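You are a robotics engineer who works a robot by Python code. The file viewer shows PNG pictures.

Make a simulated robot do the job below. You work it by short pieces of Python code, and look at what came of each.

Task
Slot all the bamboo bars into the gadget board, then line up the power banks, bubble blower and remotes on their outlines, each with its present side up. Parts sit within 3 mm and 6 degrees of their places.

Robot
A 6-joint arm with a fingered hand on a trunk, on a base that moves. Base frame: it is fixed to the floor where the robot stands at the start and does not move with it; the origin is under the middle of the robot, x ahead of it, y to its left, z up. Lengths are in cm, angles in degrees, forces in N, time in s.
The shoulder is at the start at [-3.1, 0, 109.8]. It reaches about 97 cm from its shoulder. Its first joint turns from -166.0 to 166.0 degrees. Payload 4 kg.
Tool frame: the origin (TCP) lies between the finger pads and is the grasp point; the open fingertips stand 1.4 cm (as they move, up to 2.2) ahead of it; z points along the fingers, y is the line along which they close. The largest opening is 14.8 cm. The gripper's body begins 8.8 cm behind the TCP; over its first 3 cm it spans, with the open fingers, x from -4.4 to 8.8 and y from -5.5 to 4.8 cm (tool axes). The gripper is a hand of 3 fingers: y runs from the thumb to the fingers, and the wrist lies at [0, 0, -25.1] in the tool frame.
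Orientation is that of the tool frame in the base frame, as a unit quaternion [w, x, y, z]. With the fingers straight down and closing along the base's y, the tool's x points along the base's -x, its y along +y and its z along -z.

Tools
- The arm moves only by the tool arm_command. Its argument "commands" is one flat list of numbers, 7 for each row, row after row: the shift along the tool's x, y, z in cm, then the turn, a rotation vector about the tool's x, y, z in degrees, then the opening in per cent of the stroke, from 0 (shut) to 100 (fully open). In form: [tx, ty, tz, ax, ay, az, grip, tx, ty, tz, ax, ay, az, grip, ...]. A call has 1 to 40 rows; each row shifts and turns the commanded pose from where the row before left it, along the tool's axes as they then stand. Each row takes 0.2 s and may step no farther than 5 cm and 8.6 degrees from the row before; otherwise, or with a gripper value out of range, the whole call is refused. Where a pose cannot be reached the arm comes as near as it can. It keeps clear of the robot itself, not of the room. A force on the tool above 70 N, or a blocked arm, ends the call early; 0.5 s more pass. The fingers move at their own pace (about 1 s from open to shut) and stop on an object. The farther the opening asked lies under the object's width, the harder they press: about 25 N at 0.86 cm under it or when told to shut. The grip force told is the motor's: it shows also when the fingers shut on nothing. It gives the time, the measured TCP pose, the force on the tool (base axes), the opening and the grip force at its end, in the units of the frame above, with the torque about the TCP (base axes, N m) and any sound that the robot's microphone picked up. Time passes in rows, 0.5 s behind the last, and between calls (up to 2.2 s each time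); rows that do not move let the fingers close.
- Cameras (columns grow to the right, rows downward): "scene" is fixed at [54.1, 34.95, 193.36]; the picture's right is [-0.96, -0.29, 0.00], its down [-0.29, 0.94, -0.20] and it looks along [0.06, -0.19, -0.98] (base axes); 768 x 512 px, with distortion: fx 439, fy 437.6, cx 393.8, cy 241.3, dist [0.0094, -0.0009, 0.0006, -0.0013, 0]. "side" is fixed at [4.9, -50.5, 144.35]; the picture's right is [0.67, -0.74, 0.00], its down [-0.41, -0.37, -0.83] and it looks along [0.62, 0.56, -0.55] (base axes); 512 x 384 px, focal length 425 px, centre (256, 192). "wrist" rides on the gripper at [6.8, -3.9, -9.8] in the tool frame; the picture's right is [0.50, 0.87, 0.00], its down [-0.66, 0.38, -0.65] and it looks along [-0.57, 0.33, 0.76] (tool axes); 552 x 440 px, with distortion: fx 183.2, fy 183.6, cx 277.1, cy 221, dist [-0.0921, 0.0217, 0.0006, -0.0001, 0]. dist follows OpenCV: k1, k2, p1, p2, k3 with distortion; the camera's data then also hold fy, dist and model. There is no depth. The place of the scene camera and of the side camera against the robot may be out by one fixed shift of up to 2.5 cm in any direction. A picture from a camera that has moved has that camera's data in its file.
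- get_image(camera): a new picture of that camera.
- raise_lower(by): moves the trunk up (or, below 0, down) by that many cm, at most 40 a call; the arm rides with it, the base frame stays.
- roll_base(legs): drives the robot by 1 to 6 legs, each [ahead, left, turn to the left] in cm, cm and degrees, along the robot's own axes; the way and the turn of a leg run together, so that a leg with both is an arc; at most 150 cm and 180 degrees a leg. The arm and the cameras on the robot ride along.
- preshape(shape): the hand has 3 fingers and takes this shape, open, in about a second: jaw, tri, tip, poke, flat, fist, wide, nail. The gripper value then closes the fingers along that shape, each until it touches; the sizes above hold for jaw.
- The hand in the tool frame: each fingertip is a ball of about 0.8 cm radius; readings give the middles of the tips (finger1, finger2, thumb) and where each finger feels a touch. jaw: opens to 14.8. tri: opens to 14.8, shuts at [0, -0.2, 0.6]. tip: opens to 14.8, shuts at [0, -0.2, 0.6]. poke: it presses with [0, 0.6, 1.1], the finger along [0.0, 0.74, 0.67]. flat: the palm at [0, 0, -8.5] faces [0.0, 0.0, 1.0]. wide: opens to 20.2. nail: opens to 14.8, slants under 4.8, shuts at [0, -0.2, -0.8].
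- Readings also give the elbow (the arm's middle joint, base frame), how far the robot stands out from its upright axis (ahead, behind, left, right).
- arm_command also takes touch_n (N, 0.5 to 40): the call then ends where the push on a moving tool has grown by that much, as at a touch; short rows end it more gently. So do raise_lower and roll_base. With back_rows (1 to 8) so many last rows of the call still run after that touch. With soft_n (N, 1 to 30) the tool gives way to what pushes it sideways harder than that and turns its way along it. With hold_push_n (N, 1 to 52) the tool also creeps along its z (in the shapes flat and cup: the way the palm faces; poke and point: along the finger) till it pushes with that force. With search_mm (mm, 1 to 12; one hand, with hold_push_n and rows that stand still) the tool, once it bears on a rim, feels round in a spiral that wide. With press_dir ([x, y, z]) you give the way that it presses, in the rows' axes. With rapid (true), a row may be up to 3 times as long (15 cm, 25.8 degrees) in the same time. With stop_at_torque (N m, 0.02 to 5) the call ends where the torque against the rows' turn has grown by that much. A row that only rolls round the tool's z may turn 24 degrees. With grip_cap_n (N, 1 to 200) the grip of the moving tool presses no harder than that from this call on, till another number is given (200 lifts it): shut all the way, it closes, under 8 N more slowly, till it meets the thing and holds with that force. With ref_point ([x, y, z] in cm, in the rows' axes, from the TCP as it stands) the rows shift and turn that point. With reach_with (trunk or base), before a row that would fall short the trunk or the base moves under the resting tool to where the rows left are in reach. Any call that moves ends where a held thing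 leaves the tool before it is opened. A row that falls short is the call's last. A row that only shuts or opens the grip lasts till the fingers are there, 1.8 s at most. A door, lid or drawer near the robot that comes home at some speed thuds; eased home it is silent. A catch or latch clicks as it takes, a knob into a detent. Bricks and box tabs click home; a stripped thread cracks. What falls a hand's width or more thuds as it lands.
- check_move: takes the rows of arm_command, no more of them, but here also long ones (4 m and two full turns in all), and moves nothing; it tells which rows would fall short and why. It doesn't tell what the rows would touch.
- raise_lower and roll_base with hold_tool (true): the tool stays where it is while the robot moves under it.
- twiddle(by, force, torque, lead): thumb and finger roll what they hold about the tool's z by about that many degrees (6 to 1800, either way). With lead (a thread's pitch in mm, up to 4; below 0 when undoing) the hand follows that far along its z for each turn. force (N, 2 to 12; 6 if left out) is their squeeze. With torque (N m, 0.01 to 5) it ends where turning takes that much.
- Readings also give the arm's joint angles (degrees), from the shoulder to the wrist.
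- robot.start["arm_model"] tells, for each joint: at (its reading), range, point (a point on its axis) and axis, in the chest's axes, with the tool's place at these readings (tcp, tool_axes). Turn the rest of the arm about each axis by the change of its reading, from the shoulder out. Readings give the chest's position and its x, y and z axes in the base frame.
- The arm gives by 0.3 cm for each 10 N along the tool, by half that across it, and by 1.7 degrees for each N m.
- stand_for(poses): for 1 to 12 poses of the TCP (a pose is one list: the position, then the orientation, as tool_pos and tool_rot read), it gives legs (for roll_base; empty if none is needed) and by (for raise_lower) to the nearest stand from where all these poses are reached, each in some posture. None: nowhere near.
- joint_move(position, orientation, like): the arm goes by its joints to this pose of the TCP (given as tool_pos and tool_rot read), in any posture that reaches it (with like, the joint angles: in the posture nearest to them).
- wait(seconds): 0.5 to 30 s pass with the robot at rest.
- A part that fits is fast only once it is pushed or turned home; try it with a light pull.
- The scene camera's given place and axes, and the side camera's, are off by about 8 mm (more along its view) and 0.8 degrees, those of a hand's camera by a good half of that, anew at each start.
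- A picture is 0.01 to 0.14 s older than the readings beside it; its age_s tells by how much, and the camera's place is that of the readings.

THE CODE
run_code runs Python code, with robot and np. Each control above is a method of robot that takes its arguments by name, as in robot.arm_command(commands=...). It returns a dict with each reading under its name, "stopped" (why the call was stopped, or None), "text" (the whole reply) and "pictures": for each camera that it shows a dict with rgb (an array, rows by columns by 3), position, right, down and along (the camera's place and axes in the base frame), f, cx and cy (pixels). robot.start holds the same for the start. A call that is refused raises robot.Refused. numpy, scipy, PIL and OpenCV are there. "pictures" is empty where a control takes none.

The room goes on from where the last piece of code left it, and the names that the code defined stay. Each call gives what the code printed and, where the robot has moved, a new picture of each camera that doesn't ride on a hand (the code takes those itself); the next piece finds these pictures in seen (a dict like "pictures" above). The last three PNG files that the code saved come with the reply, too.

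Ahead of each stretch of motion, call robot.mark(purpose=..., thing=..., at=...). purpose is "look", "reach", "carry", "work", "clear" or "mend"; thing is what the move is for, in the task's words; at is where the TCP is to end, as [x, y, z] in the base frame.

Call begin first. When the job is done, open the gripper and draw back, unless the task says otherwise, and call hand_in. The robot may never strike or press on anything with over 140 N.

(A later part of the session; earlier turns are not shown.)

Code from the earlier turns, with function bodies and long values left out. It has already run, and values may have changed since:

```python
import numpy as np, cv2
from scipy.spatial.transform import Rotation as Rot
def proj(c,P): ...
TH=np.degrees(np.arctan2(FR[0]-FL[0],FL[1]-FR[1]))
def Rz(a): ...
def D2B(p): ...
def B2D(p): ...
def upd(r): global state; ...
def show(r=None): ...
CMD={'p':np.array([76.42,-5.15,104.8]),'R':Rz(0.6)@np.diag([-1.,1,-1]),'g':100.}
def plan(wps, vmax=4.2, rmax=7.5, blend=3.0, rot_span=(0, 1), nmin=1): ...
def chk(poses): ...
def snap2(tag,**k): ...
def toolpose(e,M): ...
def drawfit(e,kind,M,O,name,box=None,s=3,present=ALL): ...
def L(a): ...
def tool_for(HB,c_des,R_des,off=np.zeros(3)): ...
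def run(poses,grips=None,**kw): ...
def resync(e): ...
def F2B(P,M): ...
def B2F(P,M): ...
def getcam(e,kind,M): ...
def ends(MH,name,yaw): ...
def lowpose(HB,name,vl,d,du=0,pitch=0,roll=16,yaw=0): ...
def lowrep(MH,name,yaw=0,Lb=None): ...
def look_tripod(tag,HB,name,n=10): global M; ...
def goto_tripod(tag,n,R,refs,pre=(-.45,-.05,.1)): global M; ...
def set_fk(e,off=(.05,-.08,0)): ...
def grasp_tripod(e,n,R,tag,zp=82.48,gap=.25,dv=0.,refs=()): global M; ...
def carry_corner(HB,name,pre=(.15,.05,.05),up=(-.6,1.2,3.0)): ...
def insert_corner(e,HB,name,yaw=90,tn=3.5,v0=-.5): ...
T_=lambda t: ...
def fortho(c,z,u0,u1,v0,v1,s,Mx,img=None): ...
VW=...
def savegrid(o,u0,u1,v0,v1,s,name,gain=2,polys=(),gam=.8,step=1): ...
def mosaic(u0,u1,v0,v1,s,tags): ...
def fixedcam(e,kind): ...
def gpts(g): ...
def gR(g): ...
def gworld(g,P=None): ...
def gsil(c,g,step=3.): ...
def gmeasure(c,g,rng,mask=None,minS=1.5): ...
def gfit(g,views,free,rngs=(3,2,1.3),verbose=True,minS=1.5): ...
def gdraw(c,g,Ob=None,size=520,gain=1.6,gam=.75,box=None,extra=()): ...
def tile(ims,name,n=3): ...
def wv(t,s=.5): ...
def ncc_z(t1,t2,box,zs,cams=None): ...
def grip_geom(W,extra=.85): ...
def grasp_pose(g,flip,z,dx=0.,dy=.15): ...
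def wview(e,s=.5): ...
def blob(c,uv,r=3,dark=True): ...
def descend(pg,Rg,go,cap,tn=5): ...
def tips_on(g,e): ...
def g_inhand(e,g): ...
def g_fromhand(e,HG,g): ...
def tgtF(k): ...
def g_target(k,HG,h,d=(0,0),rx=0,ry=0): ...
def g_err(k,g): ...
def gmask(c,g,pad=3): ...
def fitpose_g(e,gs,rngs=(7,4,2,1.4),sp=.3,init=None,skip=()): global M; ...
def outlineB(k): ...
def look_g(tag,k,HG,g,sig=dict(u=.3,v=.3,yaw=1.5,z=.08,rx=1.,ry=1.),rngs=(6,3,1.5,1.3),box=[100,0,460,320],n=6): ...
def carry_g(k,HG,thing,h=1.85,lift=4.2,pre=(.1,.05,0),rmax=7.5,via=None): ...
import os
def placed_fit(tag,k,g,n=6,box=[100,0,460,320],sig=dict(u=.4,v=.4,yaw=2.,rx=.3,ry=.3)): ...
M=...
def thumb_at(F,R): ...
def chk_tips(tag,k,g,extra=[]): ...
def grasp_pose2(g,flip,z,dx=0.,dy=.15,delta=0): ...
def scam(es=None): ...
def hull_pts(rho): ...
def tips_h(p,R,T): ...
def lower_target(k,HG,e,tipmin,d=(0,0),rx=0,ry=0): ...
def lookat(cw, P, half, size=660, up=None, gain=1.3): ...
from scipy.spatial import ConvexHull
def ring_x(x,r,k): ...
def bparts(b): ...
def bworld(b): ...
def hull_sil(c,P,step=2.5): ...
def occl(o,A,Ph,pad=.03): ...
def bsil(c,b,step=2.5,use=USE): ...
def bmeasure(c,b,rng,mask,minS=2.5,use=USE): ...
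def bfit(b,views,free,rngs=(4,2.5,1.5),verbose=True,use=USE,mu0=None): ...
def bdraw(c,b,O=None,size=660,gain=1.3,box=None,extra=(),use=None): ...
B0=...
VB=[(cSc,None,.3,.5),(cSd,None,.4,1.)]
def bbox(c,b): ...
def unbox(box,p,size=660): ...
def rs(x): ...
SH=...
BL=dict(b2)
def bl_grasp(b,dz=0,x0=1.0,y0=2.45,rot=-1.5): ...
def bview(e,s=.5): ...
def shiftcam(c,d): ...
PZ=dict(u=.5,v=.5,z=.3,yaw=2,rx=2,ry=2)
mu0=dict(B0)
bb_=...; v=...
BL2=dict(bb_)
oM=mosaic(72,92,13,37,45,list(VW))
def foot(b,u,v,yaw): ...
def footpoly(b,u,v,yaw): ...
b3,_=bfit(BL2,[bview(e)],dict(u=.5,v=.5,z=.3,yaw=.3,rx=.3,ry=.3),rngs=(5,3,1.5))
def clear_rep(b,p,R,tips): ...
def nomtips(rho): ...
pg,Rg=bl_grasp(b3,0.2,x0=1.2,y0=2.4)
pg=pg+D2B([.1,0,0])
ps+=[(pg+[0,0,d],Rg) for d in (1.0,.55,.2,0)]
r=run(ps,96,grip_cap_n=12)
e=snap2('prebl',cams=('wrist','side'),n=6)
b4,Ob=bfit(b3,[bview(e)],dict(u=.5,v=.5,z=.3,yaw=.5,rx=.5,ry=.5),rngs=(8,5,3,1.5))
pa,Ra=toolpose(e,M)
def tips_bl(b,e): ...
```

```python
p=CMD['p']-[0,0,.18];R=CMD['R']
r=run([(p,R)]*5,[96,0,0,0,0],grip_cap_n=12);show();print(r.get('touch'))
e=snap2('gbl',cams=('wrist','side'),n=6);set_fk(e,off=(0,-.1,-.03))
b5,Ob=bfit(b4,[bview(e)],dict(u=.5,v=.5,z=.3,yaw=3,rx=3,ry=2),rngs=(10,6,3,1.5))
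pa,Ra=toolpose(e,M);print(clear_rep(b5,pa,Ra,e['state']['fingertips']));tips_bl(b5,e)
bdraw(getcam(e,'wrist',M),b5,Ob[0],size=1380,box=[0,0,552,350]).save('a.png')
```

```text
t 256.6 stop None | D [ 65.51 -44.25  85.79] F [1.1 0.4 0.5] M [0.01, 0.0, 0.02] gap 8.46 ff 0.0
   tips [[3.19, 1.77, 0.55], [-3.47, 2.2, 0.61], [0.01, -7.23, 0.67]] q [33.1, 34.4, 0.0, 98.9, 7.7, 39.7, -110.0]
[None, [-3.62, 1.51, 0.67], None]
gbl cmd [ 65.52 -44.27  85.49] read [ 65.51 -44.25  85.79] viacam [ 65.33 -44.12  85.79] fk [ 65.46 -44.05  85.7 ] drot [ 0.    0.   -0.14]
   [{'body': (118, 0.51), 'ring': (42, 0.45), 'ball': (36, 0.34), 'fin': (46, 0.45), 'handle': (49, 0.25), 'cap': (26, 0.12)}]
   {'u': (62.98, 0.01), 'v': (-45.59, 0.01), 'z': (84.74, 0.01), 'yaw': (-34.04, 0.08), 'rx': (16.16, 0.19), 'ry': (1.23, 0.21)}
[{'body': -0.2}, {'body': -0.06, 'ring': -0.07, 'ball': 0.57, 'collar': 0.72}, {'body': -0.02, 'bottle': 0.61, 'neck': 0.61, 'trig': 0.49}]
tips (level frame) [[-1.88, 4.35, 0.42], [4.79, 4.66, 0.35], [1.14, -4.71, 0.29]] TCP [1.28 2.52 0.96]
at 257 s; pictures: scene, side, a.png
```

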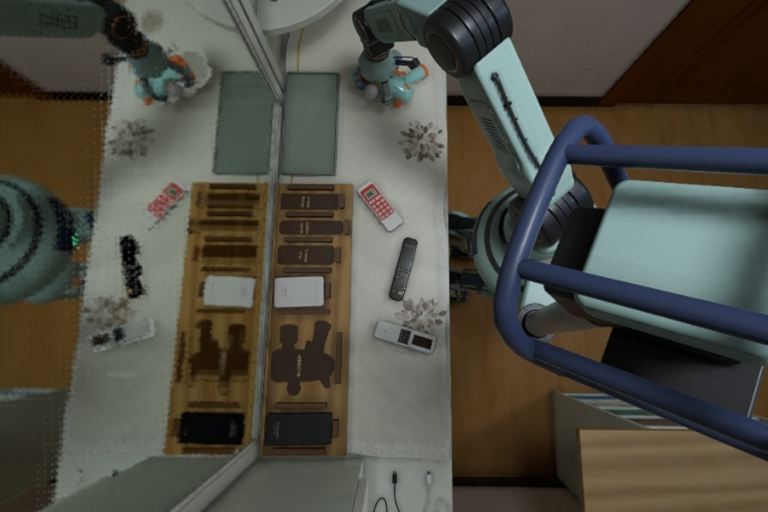

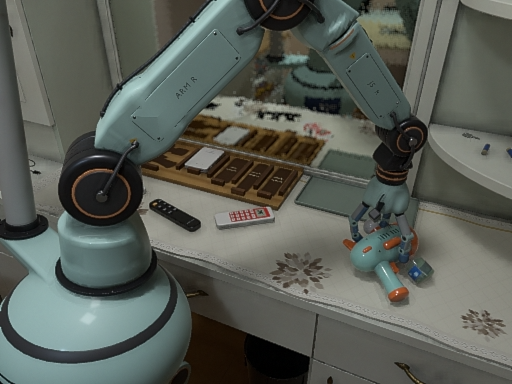

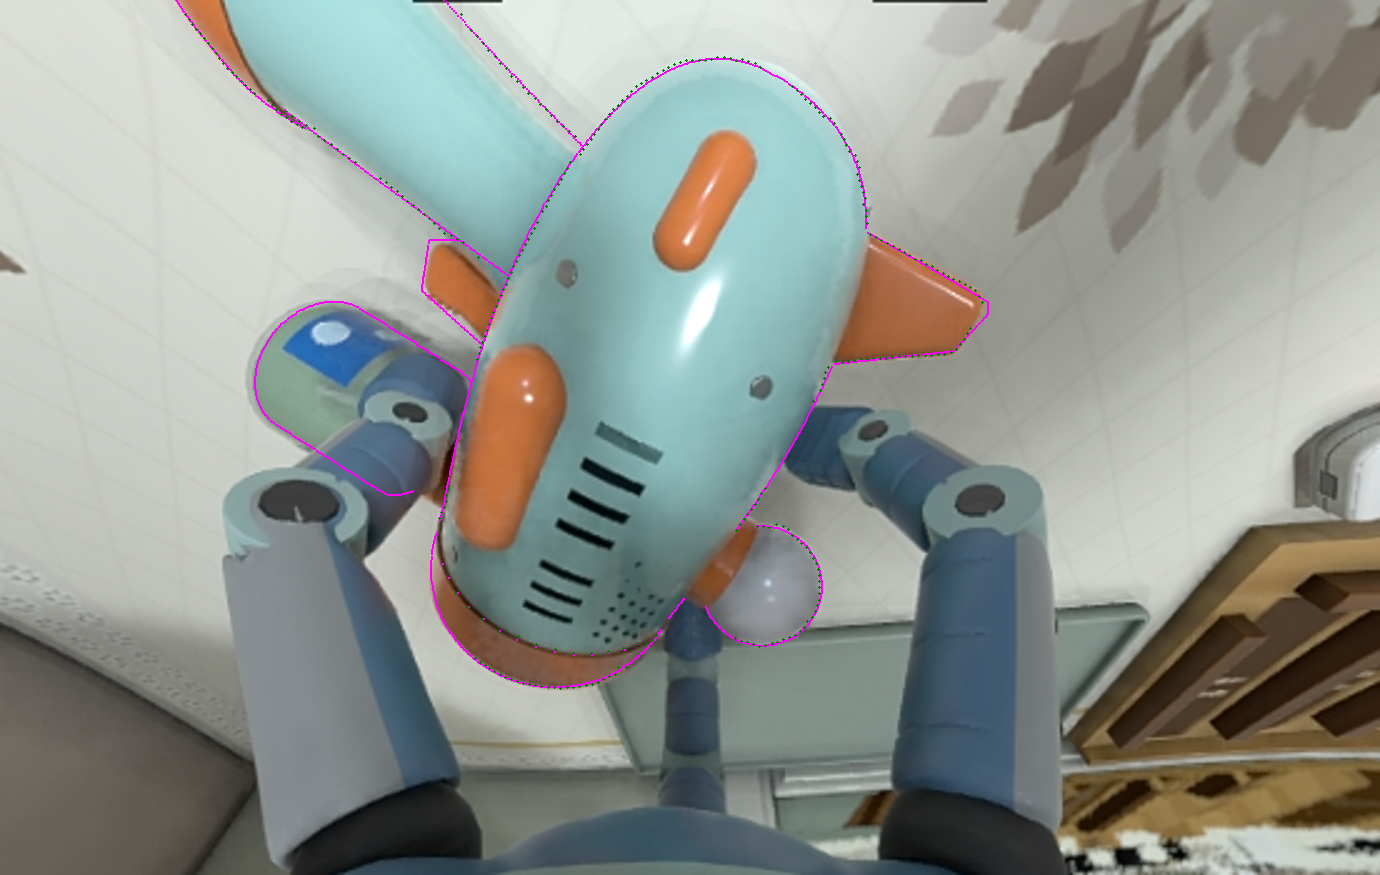

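```python
r=upd(robot.wait(seconds=.6));show();print(r.get('touch'))
e=snap2('gbl2',cams=('wrist','side'),n=6);set_fk(e,off=(0,-.1,-.03))
b6,Ob=bfit(b5,[bview(e)],dict(u=.5,v=.5,z=.3,yaw=3,rx=3,ry=2),rngs=(10,6,3,1.5))
pa,Ra=toolpose(e,M);print(clear_rep(b6,pa,Ra,e['state']['fingertips']));tips_bl(b6,e)
bdraw(getcam(e,'wrist',M),b6,Ob[0],size=1380,box=[0,0,552,350]).save('a.png')
```

```text
t 257.2 stop None | D [ 65.49 -44.3   85.76] F [-0.5 -0.6 -0.9] M [0.0, 0.03, -0.02] gap 7.73 ff 12.3
   tips [[2.43, 1.95, 0.49], [-2.8, 2.13, 0.44], [0.0, -6.53, 0.51]] q [33.2, 34.4, 0.0, 98.9, 7.7, 39.6, -110.0]
[[2.36, 1.49, 0.49], [-2.69, 1.63, 0.49], [-0.05, -6.1, 0.6]]
gbl2 cmd [ 65.52 -44.27  85.49] read [ 65.49 -44.3   85.76] viacam [ 65.31 -44.14  85.75] fk [ 65.4  -44.18  85.69] drot [ 0.    0.   -0.14]
   [{'body': (109, 0.49), 'ring': (38, 0.51), 'ball': (34, 0.32), 'fin': (45, 0.41), 'handle': (45, 0.51), 'cap': (25, 0.19)}]
   {'u': (63.22, 0.01), 'v': (-45.46, 0.01), 'z': (84.79, 0.01), 'yaw': (-35.52, 0.09), 'rx': (15.6, 0.19), 'ry': (2.11, 0.21)}
[{'body': -0.45, 'ball': 0.94, 'collar': 0.97}, {'body': -0.35, 'ring': -0.2, 'ball': -0.21, 'collar': -0.21}, {'body': -0.4, 'bottle': 0.86, 'neck': 0.57, 'trig': 0.42}]
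tips (level frame) [[-1.33, 4.15, 0.4], [3.9, 4.37, 0.45], [1.16, -4.31, 0.38]] TCP [1.12 2.22 0.89]
at 257 s; pictures: scene, side, a.png
```

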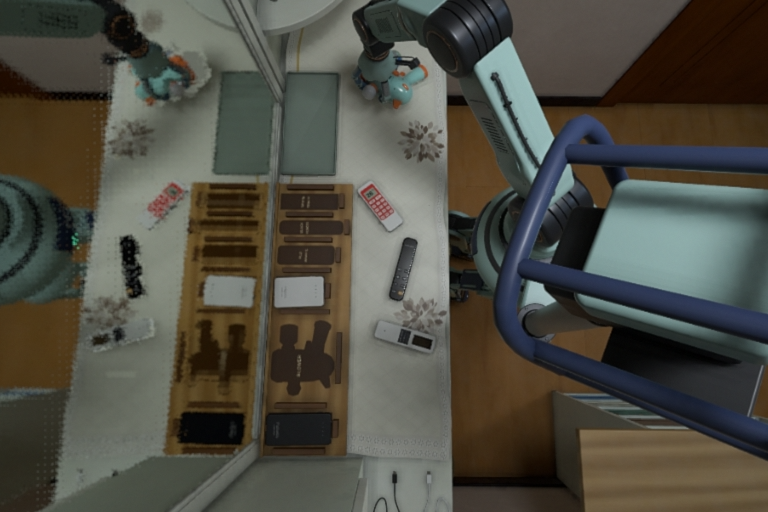

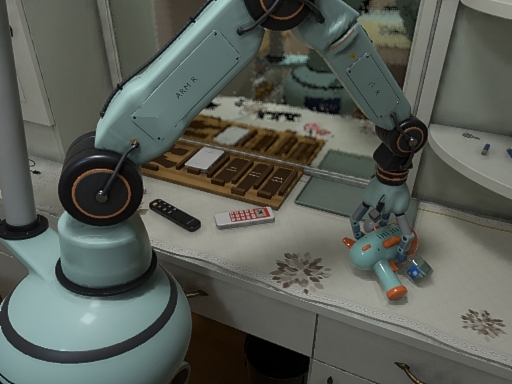

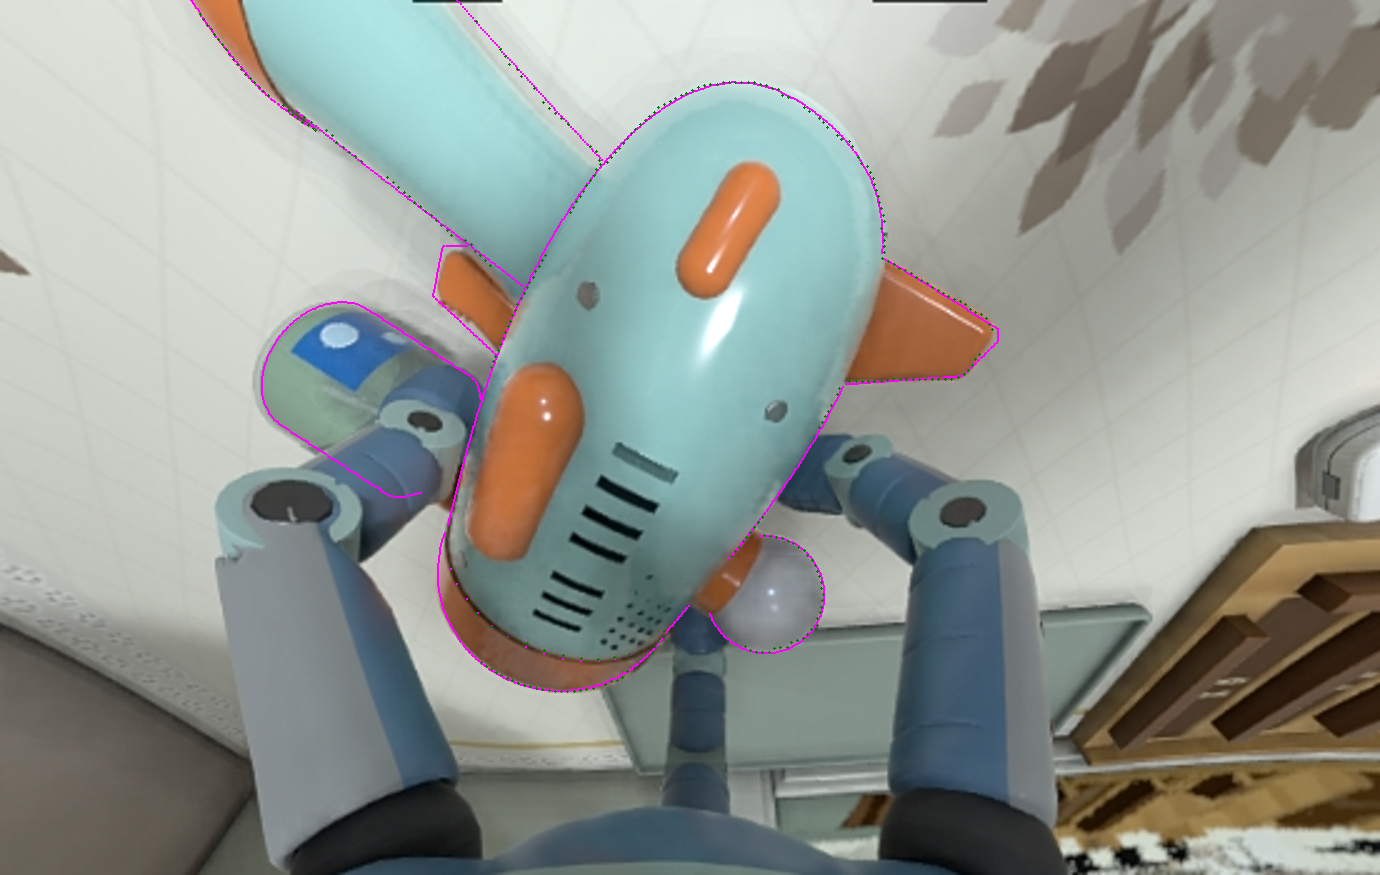

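```python
def bl_mask(b,pad=4):
    def f(c):
        m=np.zeros(c['rgb'].shape[:2],np.uint8)
        for k,P in bworld(b).items():
            i,j,t=hull_sil(c,P,3.);q=proj(c,P[i]+t[:,None]*(P[j]-P[i]));cv2.fillPoly(m,[np.clip(np.nan_to_num(q),-3000,3000).round().astype(np.int32)],1)
        return cv2.dilate(m,np.ones((2*pad+1,)*2,np.uint8))>0
    return dict(maskf=f)
BT=dict(u=82.68,v=26.76,h=4.33,yaw=-.2,rx=15.1,ry=2.5)
def bl_target(HG,h,d=(0,0),dyaw=0,rx=None,ry=None):
    R=Rz(TH)@gR(dict(yaw=M['yaw']+BT['yaw']+dyaw,rx=BT['rx'] if rx is None else rx,ry=BT['ry'] if ry is None else ry))
    return tool_for(HG,F2B(np.array([BT['u']+d[0],BT['v']+d[1],M['zb']+BT['h']+h]),M),R)
def bl_err(b):
    d=B2F(D2B([b['u'],b['v'],b['z']]),M)-[BT['u'],BT['v'],M['zb']+BT['h']];cc=B2F(gworld(b,[[0,-2,0]])[0],M)-(np.array([BT['u'],BT['v'],0])+gR(BT)@np.array([0,-2,0]))
    print('  blower off',np.round(d,3),'mid-point off',np.round(cc[:2],3),'yaw %.2f rx %.2f ry %.2f'%(b['yaw']-M['yaw']-BT['yaw'],b['rx'],b['ry']));return d
def look_bl(tag,HG,b,sig=dict(u=.3,v=.3,z=.15,yaw=1.5,rx=1.5,ry=1.)):
    e=snap2(tag,cams=('wrist','side'),n=6);O=fitpose_g(e,lambda e:[bl_mask(g_fromhand(e,HG,b) if HG else b)],init=(-.15,-.15,0))
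    drawfit(e,'wrist',M,O,'c.png',(0,0,552,340),3)
    gp=g_fromhand(e,HG,b) if HG else b;bl_err(gp);b2,Ob=bfit(gp,[bview(e)],sig,rngs=(7,4,2,1.5));bl_err(b2);tips_bl(b2,e)
    bdraw(getcam(e,'wrist',M),b2,Ob[0],size=1380,box=[0,0,552,350],gain=1.5).save('a.png');return e,b2
resync(e);HG=g_inhand(e,b6)
gp=bl_target(HG,1.9,rx=b6['rx'],ry=b6['ry']);gp=(gp[0]+D2B([.1,.1,0]),gp[1]);print(B2D(gp[0]))
up=(CMD['p']+[0,0,4.6],CMD['R']);top=(np.r_[gp[0][:2],gp[0][2]+1.4]+D2B([-.6,-1,0]),gp[1])
ps=plan([up,top,gp],blend=2.2,rmax=7.,vmax=4.0);ps=[(CMD['p']+[0,0,.5],CMD['R'])]+ps+[ps[-1]]*2;print(len(ps),chk(ps))
robot.mark(purpose='carry',thing='bubble blower',at=L(gp[0]-[0,0,1.9]))
r=run(ps,0);show();print(r.get('touch'))
e,b7=look_bl('overbl',HG,b6)
```

```text
[83.88934847 30.2457554  88.91029148]
26 every row is in reach
t 262.6 stop None | D [83.74 30.33 89.02] F [ 0.8  0.4 -2.4] M [0.13, 0.06, -0.01] gap 7.56 ff 11.9
   tips [[2.44, 1.79, 0.49], [-2.93, 1.93, 0.47], [0.0, -6.74, 0.41]] q [-50.5, 47.0, 0.0, 69.9, -8.0, 57.7, -52.7]
[[2.19, 1.21, 0.6], [-2.83, 1.42, 0.48], [0.02, -6.28, 0.61]]
overbl cmd [83.89 30.25 88.91] read [83.74 30.33 89.02] viacam [83.62 30.48 89.13] fk [83.62 30.43 88.95] drot [ 0.09 -0.03  0.37]
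 pose overbl [(74, 0.18)] actual-cmd [-0.503  0.028  0.09 ] rot [ 0.01 -0.01  0.5 ] true-fk [-0.24 -0.15  0.05] sd [0.03 0.12 0.03 0.19 0.02 0.08]
  blower off [-0.383  0.121  1.99 ] mid-point off [-0.355  0.126] yaw 0.78 rx 15.62 ry 2.05
   [{'body': (100, 0.48), 'ring': (39, 0.51), 'ball': (33, 0.25), 'fin': (44, 0.44), 'handle': (46, 0.48), 'cap': (24, 0.3)}]
   {'u': (82.3, 0.01), 'v': (27.82, 0.01), 'z': (88.01, 0.01), 'yaw': (0.82, 0.09), 'rx': (15.47, 0.21), 'ry': (1.44, 0.21)}
  blower off [-0.384 -0.098  1.892] mid-point off [-0.357 -0.095] yaw 0.64 rx 15.47 ry 1.44
tips (level frame) [[-1.32, 4.21, 0.5], [4.05, 4.38, 0.52], [1.16, -4.31, 0.57]] TCP [1.13 2.43 0.99]
at 263 s; pictures: scene, side, c.png, a.png
```

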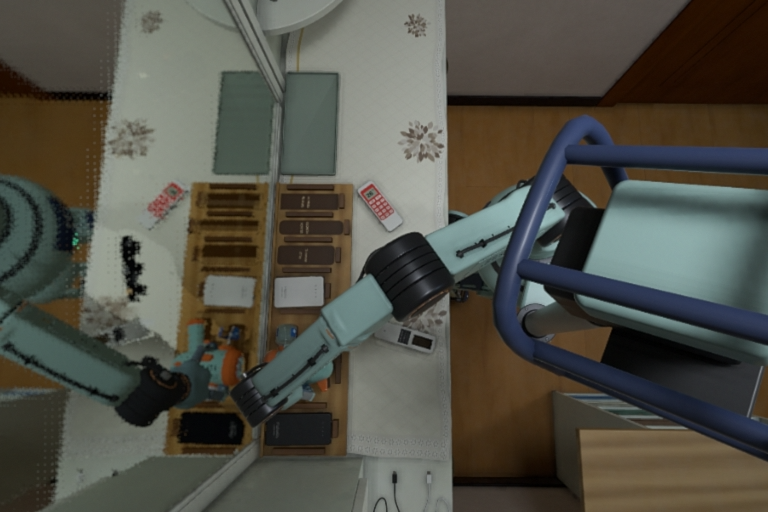

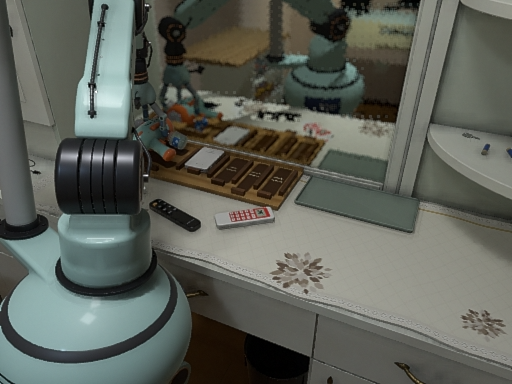

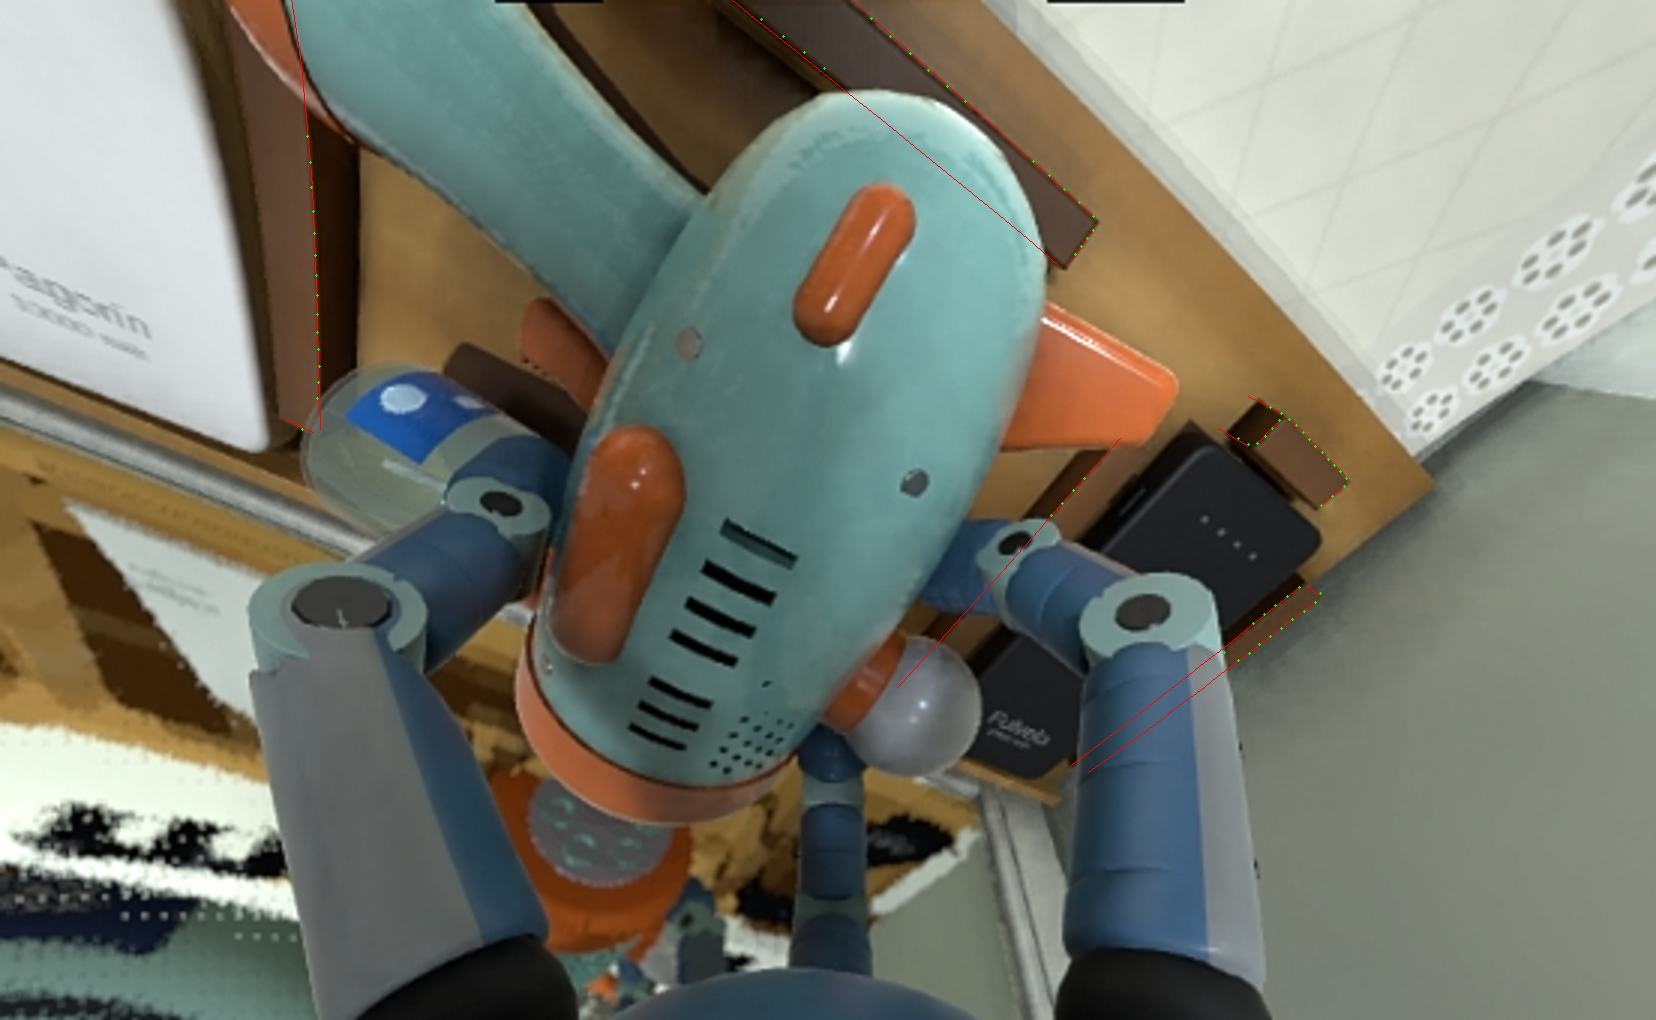

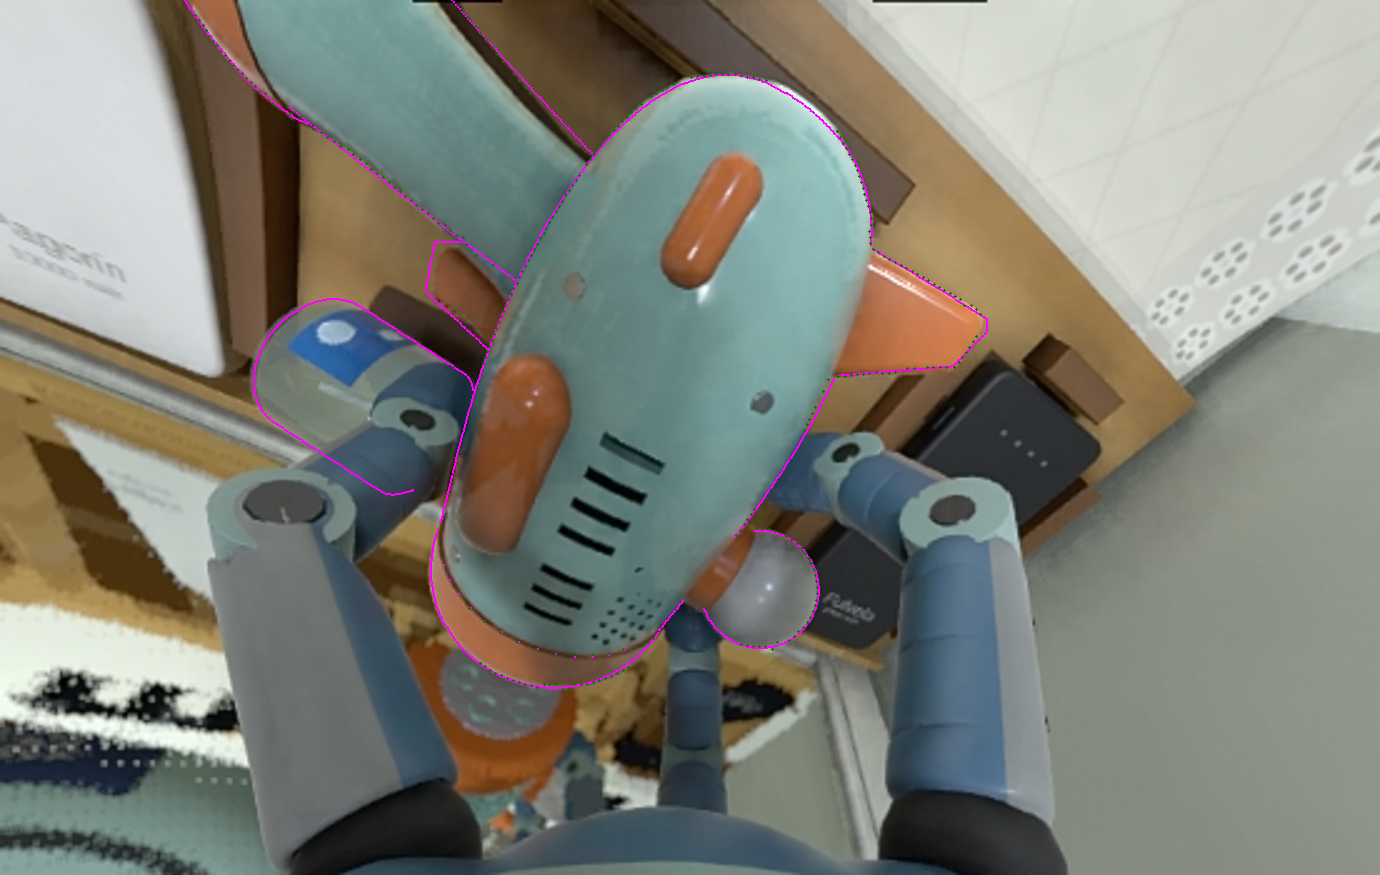

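```python
resync(e);HG=g_inhand(e,b7)
gp=bl_target(HG,.33,rx=15.3,ry=1.9);print(B2D(gp[0]-CMD['p']),np.round(B2D(np.degrees(Rot.from_matrix(gp[1]@CMD['R'].T).as_rotvec())),2))
ps=plan([(gp[0]+[0,0,1.0],gp[1]),gp],vmax=.55,blend=.3,nmin=3);ps+=[ps[-1]]
r=run(ps,0,grip_cap_n=8);show();print(r.get('touch'))
e,b8=look_bl('lowbl',HG,b7);os.remove('c.png')
```

```text
[ 0.41514973  0.0923397  -1.57823798] [-0.17  0.45 -0.57]
t 264.2 stop None | D [84.18 30.53 87.55] F [-0.1  1.  -1.6] M [0.02, -0.06, 0.01] gap 7.64 ff 8.0
   tips [[2.44, 1.79, 0.49], [-2.98, 1.93, 0.47], [0.02, -6.79, 0.45]] q [-50.2, 49.4, 0.0, 67.8, -7.9, 57.8, -52.5]
[[2.27, 1.17, 0.45], [-2.87, 1.26, 0.5], [0.02, -6.28, 0.61]]
lowbl cmd [83.8  30.37 87.42] read [84.18 30.53 87.55] viacam [84.05 30.69 87.43] fk [84.14 30.63 87.4 ] drot [-0.04 -0.01 -0.03]
 pose lowbl [(87, 0.16)] actual-cmd [0.057 0.111 0.06 ] rot [-0.07 -0.01  0.14] true-fk [-0.29 -0.15  0.09] sd [0.02 0.1  0.02 0.17 0.02 0.06]
  blower off [0.064 0.107 0.393] mid-point off [0.08  0.108] yaw 0.39 rx 15.23 ry 1.86
   [{'body': (107, 0.47), 'ring': (41, 0.53), 'ball': (34, 0.27), 'fin': (44, 0.53), 'handle': (53, 0.42), 'cap': (25, 0.3)}]
   {'u': (82.75, 0.01), 'v': (28.03, 0.01), 'z': (86.53, 0.01), 'yaw': (0.02, 0.09), 'rx': (14.95, 0.21), 'ry': (2.09, 0.23)}
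  blower off [0.076 0.105 0.405] mid-point off [0.072 0.104] yaw -0.17 rx 14.95 ry 2.09
tips (level frame) [[-1.36, 4.21, 0.48], [4.06, 4.41, 0.46], [1.16, -4.34, 0.53]] TCP [1.11 2.45 0.96]
at 264 s; pictures: scene, side, a.png
```

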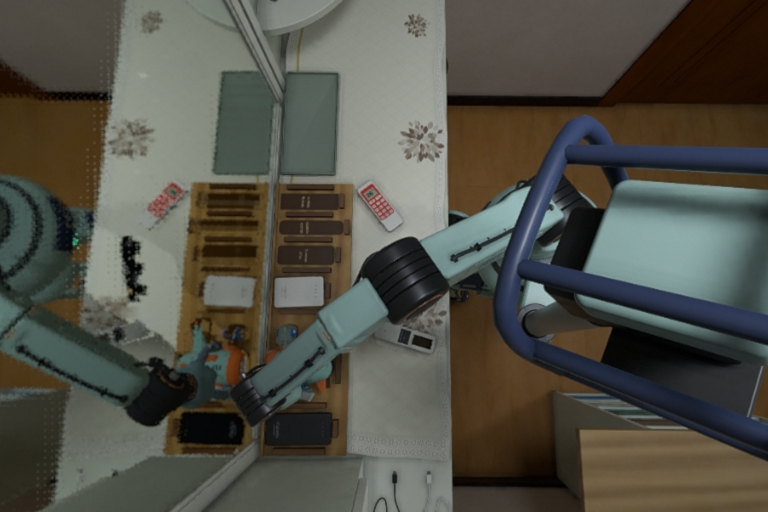

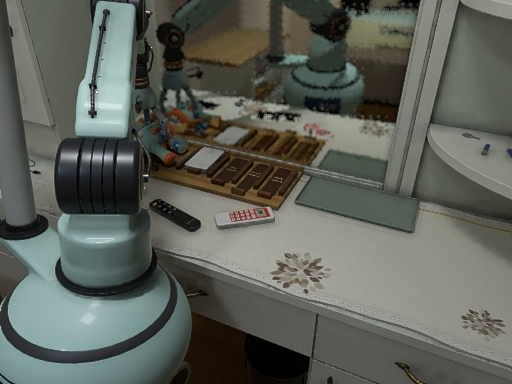

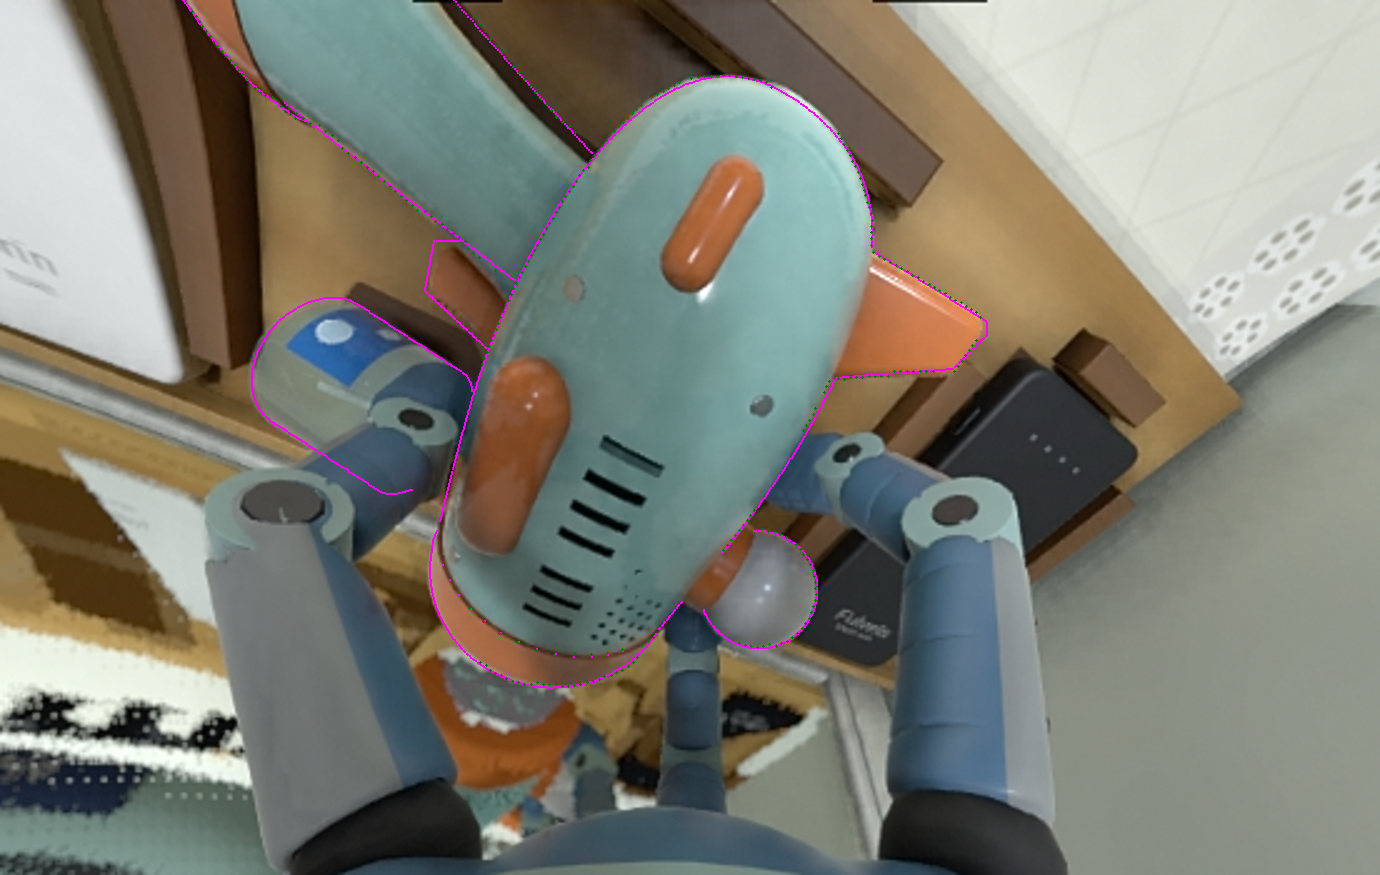

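```python
c0=CMD['p'].copy();R=CMD['R']
ps=[(c0+D2B([-.07,-.09,0])*min(1,(i+1)/2)-[0,0,dz],R) for i,dz in enumerate((.12,.25,.37,.46,.53))]
r=run(ps,0,touch_n=3.5);show();print(r.get('touch'))
e,b9=look_bl('setbl',HG,b8);os.remove('c.png')
```

```text
STOPPED: stopped in row 4: the force on the tool changed by as much as was asked; the commanded pos
t 265.4 stop stopped in row 4: the force on the tool changed by as much as was asked; the commanded pose now lies on the row's line, as far along as the tool got | D [84.07 30.57 87.38] F [ 0.6  0.3 -1.1] M [-0.01, -0.06, 0.03] gap 7.65 ff 7.8
   tips [[2.44, 1.79, 0.49], [-2.98, 1.93, 0.47], [-0.04, -6.83, 0.41]] q [-50.3, 49.4, 0.0, 67.8, -8.1, 57.9, -52.3]
[[2.28, 1.24, 0.47], [-2.91, 1.23, 0.41], [-0.03, -6.33, 0.61]]
setbl cmd [83.73 30.28 87.38] read [84.07 30.57 87.38] viacam [84.16 30.65 87.43] fk [84.09 30.63 87.4 ] drot [-0.16 -0.03 -0.02]
 pose setbl [(90, 0.2)] actual-cmd [ 0.107  0.162 -0.   ] rot [-0.22 -0.04  0.  ] true-fk [-0.25 -0.19 -0.02] sd [0.02 0.1  0.02 0.17 0.02 0.06]
  blower off [0.038 0.068 0.296] mid-point off [0.049 0.068] yaw 0.25 rx 15.08 ry 1.83
   [{'body': (106, 0.47), 'ring': (40, 0.44), 'ball': (34, 0.22), 'fin': (43, 0.44), 'handle': (52, 0.49), 'cap': (25, 0.3)}]
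   {'u': (82.73, 0.01), 'v': (27.99, 0.01), 'z': (86.44, 0.01), 'yaw': (-0.16, 0.09), 'rx': (14.6, 0.21), 'ry': (1.81, 0.22)}
  blower off [0.048 0.064 0.323] mid-point off [0.04 0.06] yaw -0.34 rx 14.60 ry 1.81
tips (level frame) [[-1.36, 4.21, 0.45], [4.06, 4.41, 0.43], [1.22, -4.38, 0.57]] TCP [1.1  2.45 0.94]
at 265 s; pictures: scene, side, a.png
```

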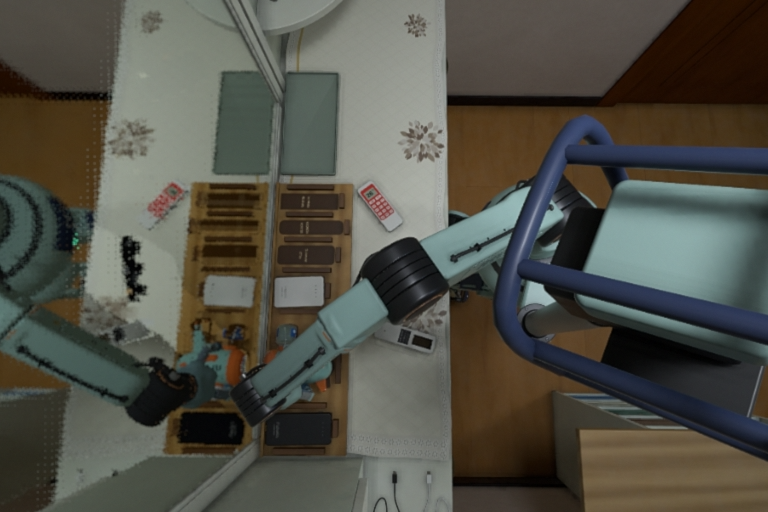

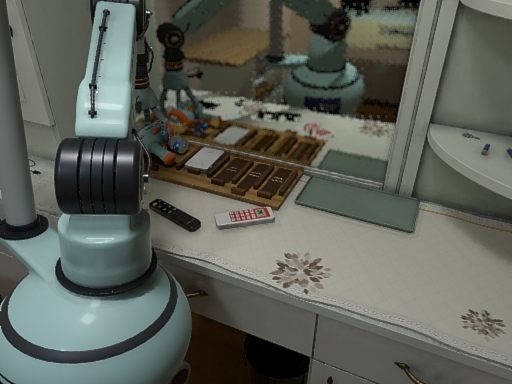

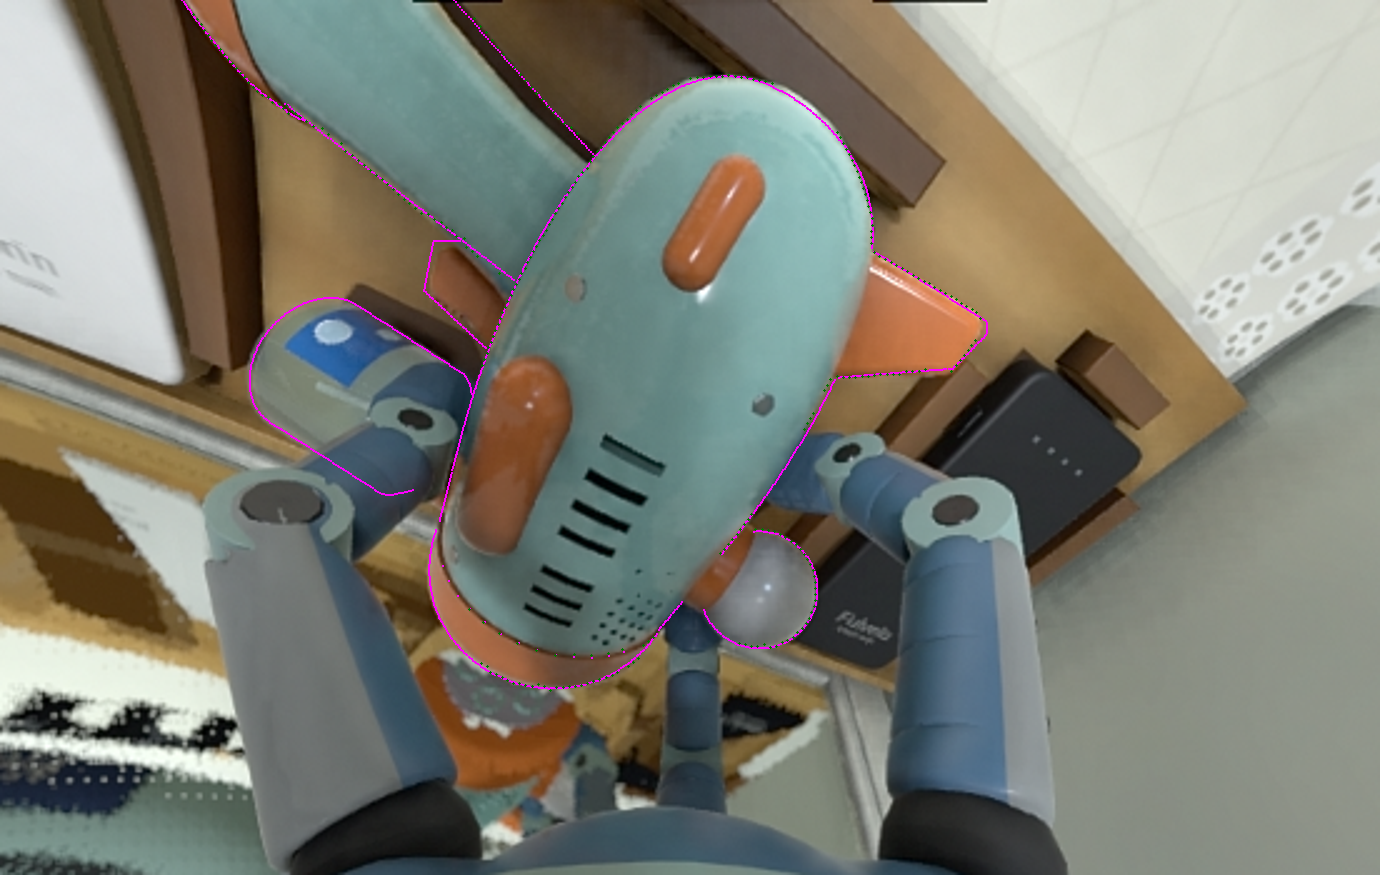

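```python
c0=CMD['p'].copy();R=CMD['R']
p=c0+D2B([-.03,-.04,-.16])
r=run([((c0+p)/2,R),(p,R),(p,R),(p,R)],0);show();print(r.get('touch'),r.get('mean force'))
e,b10=look_bl('setbl2',HG,b9);os.remove('c.png');os.remove('a.png')
```

```text
t 266.3 stop None | D [84.03 30.57 87.34] F [-1.1  1.4  1.5] M [-0.08, -0.05, 0.03] gap 7.65 ff 8.3
   tips [[2.44, 1.79, 0.49], [-2.98, 1.93, 0.47], [-0.04, -6.83, 0.41]] q [-50.3, 49.4, 0.0, 67.9, -8.2, 57.8, -52.3]
[[2.33, 1.11, 0.5], [-2.77, 1.3, 0.53], [-0.01, -6.31, 0.61]] [-0.28, 0.2, 1.42]
setbl2 cmd [83.7  30.24 87.22] read [84.03 30.57 87.34] viacam [84.12 30.66 87.39] fk [84.08 30.59 87.37] drot [-0.25 -0.16 -0.14]
 pose setbl2 [(91, 0.22)] actual-cmd [0.112 0.198 0.138] rot [-0.23 -0.11  0.08] true-fk [-0.26 -0.16 -0.01] sd [0.02 0.1  0.02 0.17 0.02 0.06]
  blower off [0.018 0.063 0.273] mid-point off [0.032 0.062] yaw 0.32 rx 15.07 ry 1.76
   [{'body': (107, 0.46), 'ring': (39, 0.43), 'ball': (34, 0.28), 'fin': (41, 0.46), 'handle': (54, 0.41), 'cap': (26, 0.2)}]
   {'u': (82.71, 0.01), 'v': (27.98, 0.01), 'z': (86.43, 0.01), 'yaw': (0.03, 0.09), 'rx': (14.76, 0.2), 'ry': (1.75, 0.22)}
  blower off [0.032 0.054 0.314] mid-point off [0.03  0.051] yaw -0.15 rx 14.76 ry 1.75
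tips (level frame) [[-1.36, 4.22, 0.44], [4.06, 4.41, 0.42], [1.21, -4.38, 0.55]] TCP [1.1  2.45 0.92]
at 266 s; pictures: scene, side
```

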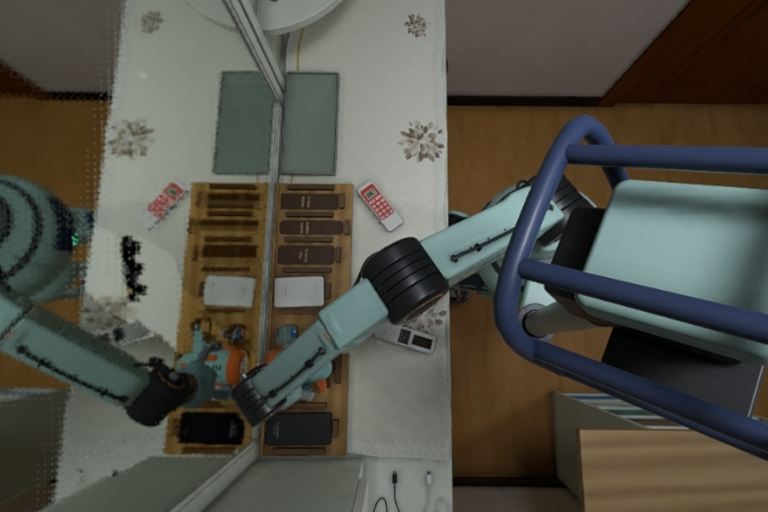

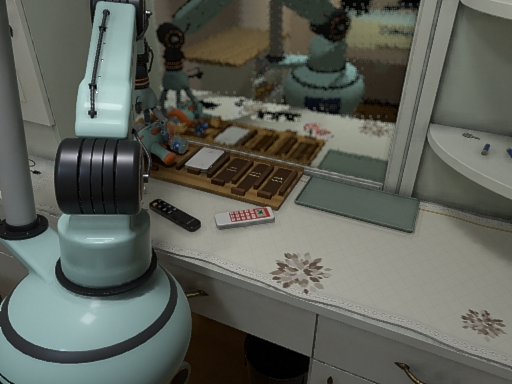

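```python
pa,Ra=toolpose(e,M)
for rho in (4.5,5.5,6.5,7.,7.5,7.8): print(rho,clear_rep(b10,pa,Ra,nomtips([rho,rho,max(rho,7.3)])))
for dz in (.5,1,1.5,2,3): print('up',dz,clear_rep(b10,pa+[0,0,dz],Ra,nomtips(7.6)))
print(B2D(pa+Ra@np.array(nomtips(7.6)[1])))
```

```text
4.5 [{'body': 0.21, 'fin': 1.07}, {'body': 0.01, 'ring': -0.02, 'ball': 0.7, 'collar': 0.88}, {'body': 0.13, 'bottle': 0.49, 'neck': 0.6, 'trig': 0.55}]
5.5 [{'body': 0.83, 'fin': 0.7}, {'body': 0.51, 'ring': 0.48}, {'body': 0.13, 'bottle': 0.49, 'neck': 0.6, 'trig': 0.55}]
6.5 [{'fin': 0.33}, {'body': 1.07, 'ring': 1.11}, {'body': 0.13, 'bottle': 0.49, 'neck': 0.6, 'trig': 0.55}]
7.0 [{'fin': 0.26}, {}, {'body': 0.13, 'bottle': 0.49, 'neck': 0.6, 'trig': 0.55}]
7.5 [{'fin': 0.17}, {}, {'body': 0.31, 'bottle': 0.38, 'neck': 0.62, 'trig': 0.59}]
7.8 [{'fin': 0.28}, {}, {'body': 0.57, 'bottle': 0.2, 'neck': 0.67, 'trig': 0.65}]
up 0.5 [{'fin': 0.21}, {}, {'body': 0.48, 'bottle': 0.62, 'neck': 0.93, 'trig': 0.72}]
up 1 [{'fin': 0.34}, {}, {'body': 0.58, 'bottle': 0.94}]
up 1.5 [{'fin': 0.46}, {}, {'body': 0.73}]
up 2 [{'fin': 0.59}, {}, {'body': 0.9}]
up 3 [{'fin': 0.92}, {}, {}]
[90.35110026 34.29837779 86.69238132]
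at 266 s; pictures: none, as the robot has not moved
```

```python
c0=CMD['p'].copy();R=CMD['R'];R2=Rz(-1.3)@R
ps=[(c0+[0,0,.02],R),(c0+[0,0,.05],R),(c0+D2B([.2,0,.15]),R2),(c0+D2B([.2,0,.2]),R2),(c0+D2B([.2,0,.2]),R2)]
robot.mark(purpose='clear',thing='bubble blower',at=L(ps[-1][0]))
r=run(ps,92);show();print(r.get('touch'))
e,b11=look_bl('relbl',None,b10)
pa,Ra=toolpose(e,M);print(clear_rep(b11,pa,Ra,e['state']['fingertips']))
```

```text
t 268.9 stop None | D [84.19 30.56 87.51] F [ 0.5  0.  -0.2] M [-0.01, 0.0, 0.0] gap 13.66 ff 0.1
   tips [[6.5, 3.74, 0.55], [-6.48, 3.85, 0.62], [-0.02, -7.6, 0.59]] q [-50.1, 49.2, 0.0, 68.0, -7.8, 57.6, -51.3]
None
relbl cmd [83.9  30.24 87.42] read [84.19 30.56 87.51] viacam [84.   30.45 87.46] fk [84.19 30.56 87.5 ] drot [-0.05 -0.01  0.01]
 pose relbl [(80, 0.2)] actual-cmd [0.018 0.147 0.007] rot [-0.04  0.06  0.  ] true-fk [-0.27 -0.18 -0.08] sd [0.02 0.12 0.02 0.16 0.02 0.06]
  blower off [0.032 0.054 0.314] mid-point off [0.03  0.051] yaw -0.15 rx 14.76 ry 1.75
   [{'body': (162, 0.36), 'ring': (47, 0.58), 'ball': (43, 0.4), 'fin': (34, 0.3), 'handle': (52, 0.45), 'cap': (28, 0.21)}]
   {'u': (82.64, 0.01), 'v': (27.95, 0.01), 'z': (86.35, 0.01), 'yaw': (0.3, 0.08), 'rx': (15.36, 0.2), 'ry': (1.39, 0.25)}
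  blower off [-0.034  0.029  0.23 ] mid-point off [-0.025  0.031] yaw 0.12 rx 15.36 ry 1.39
tips (level frame) [[-5.15, 6.28, 0.58], [7.83, 6.15, 0.39], [1.16, -5.18, 0.51]] TCP [1.29 2.42 1.08]
[{'fin': 0.4}, {}, {'body': 0.45, 'bottle': 0.42, 'neck': 0.75, 'trig': 0.59}]
at 269 s; pictures: scene, side, c.png, a.png
```

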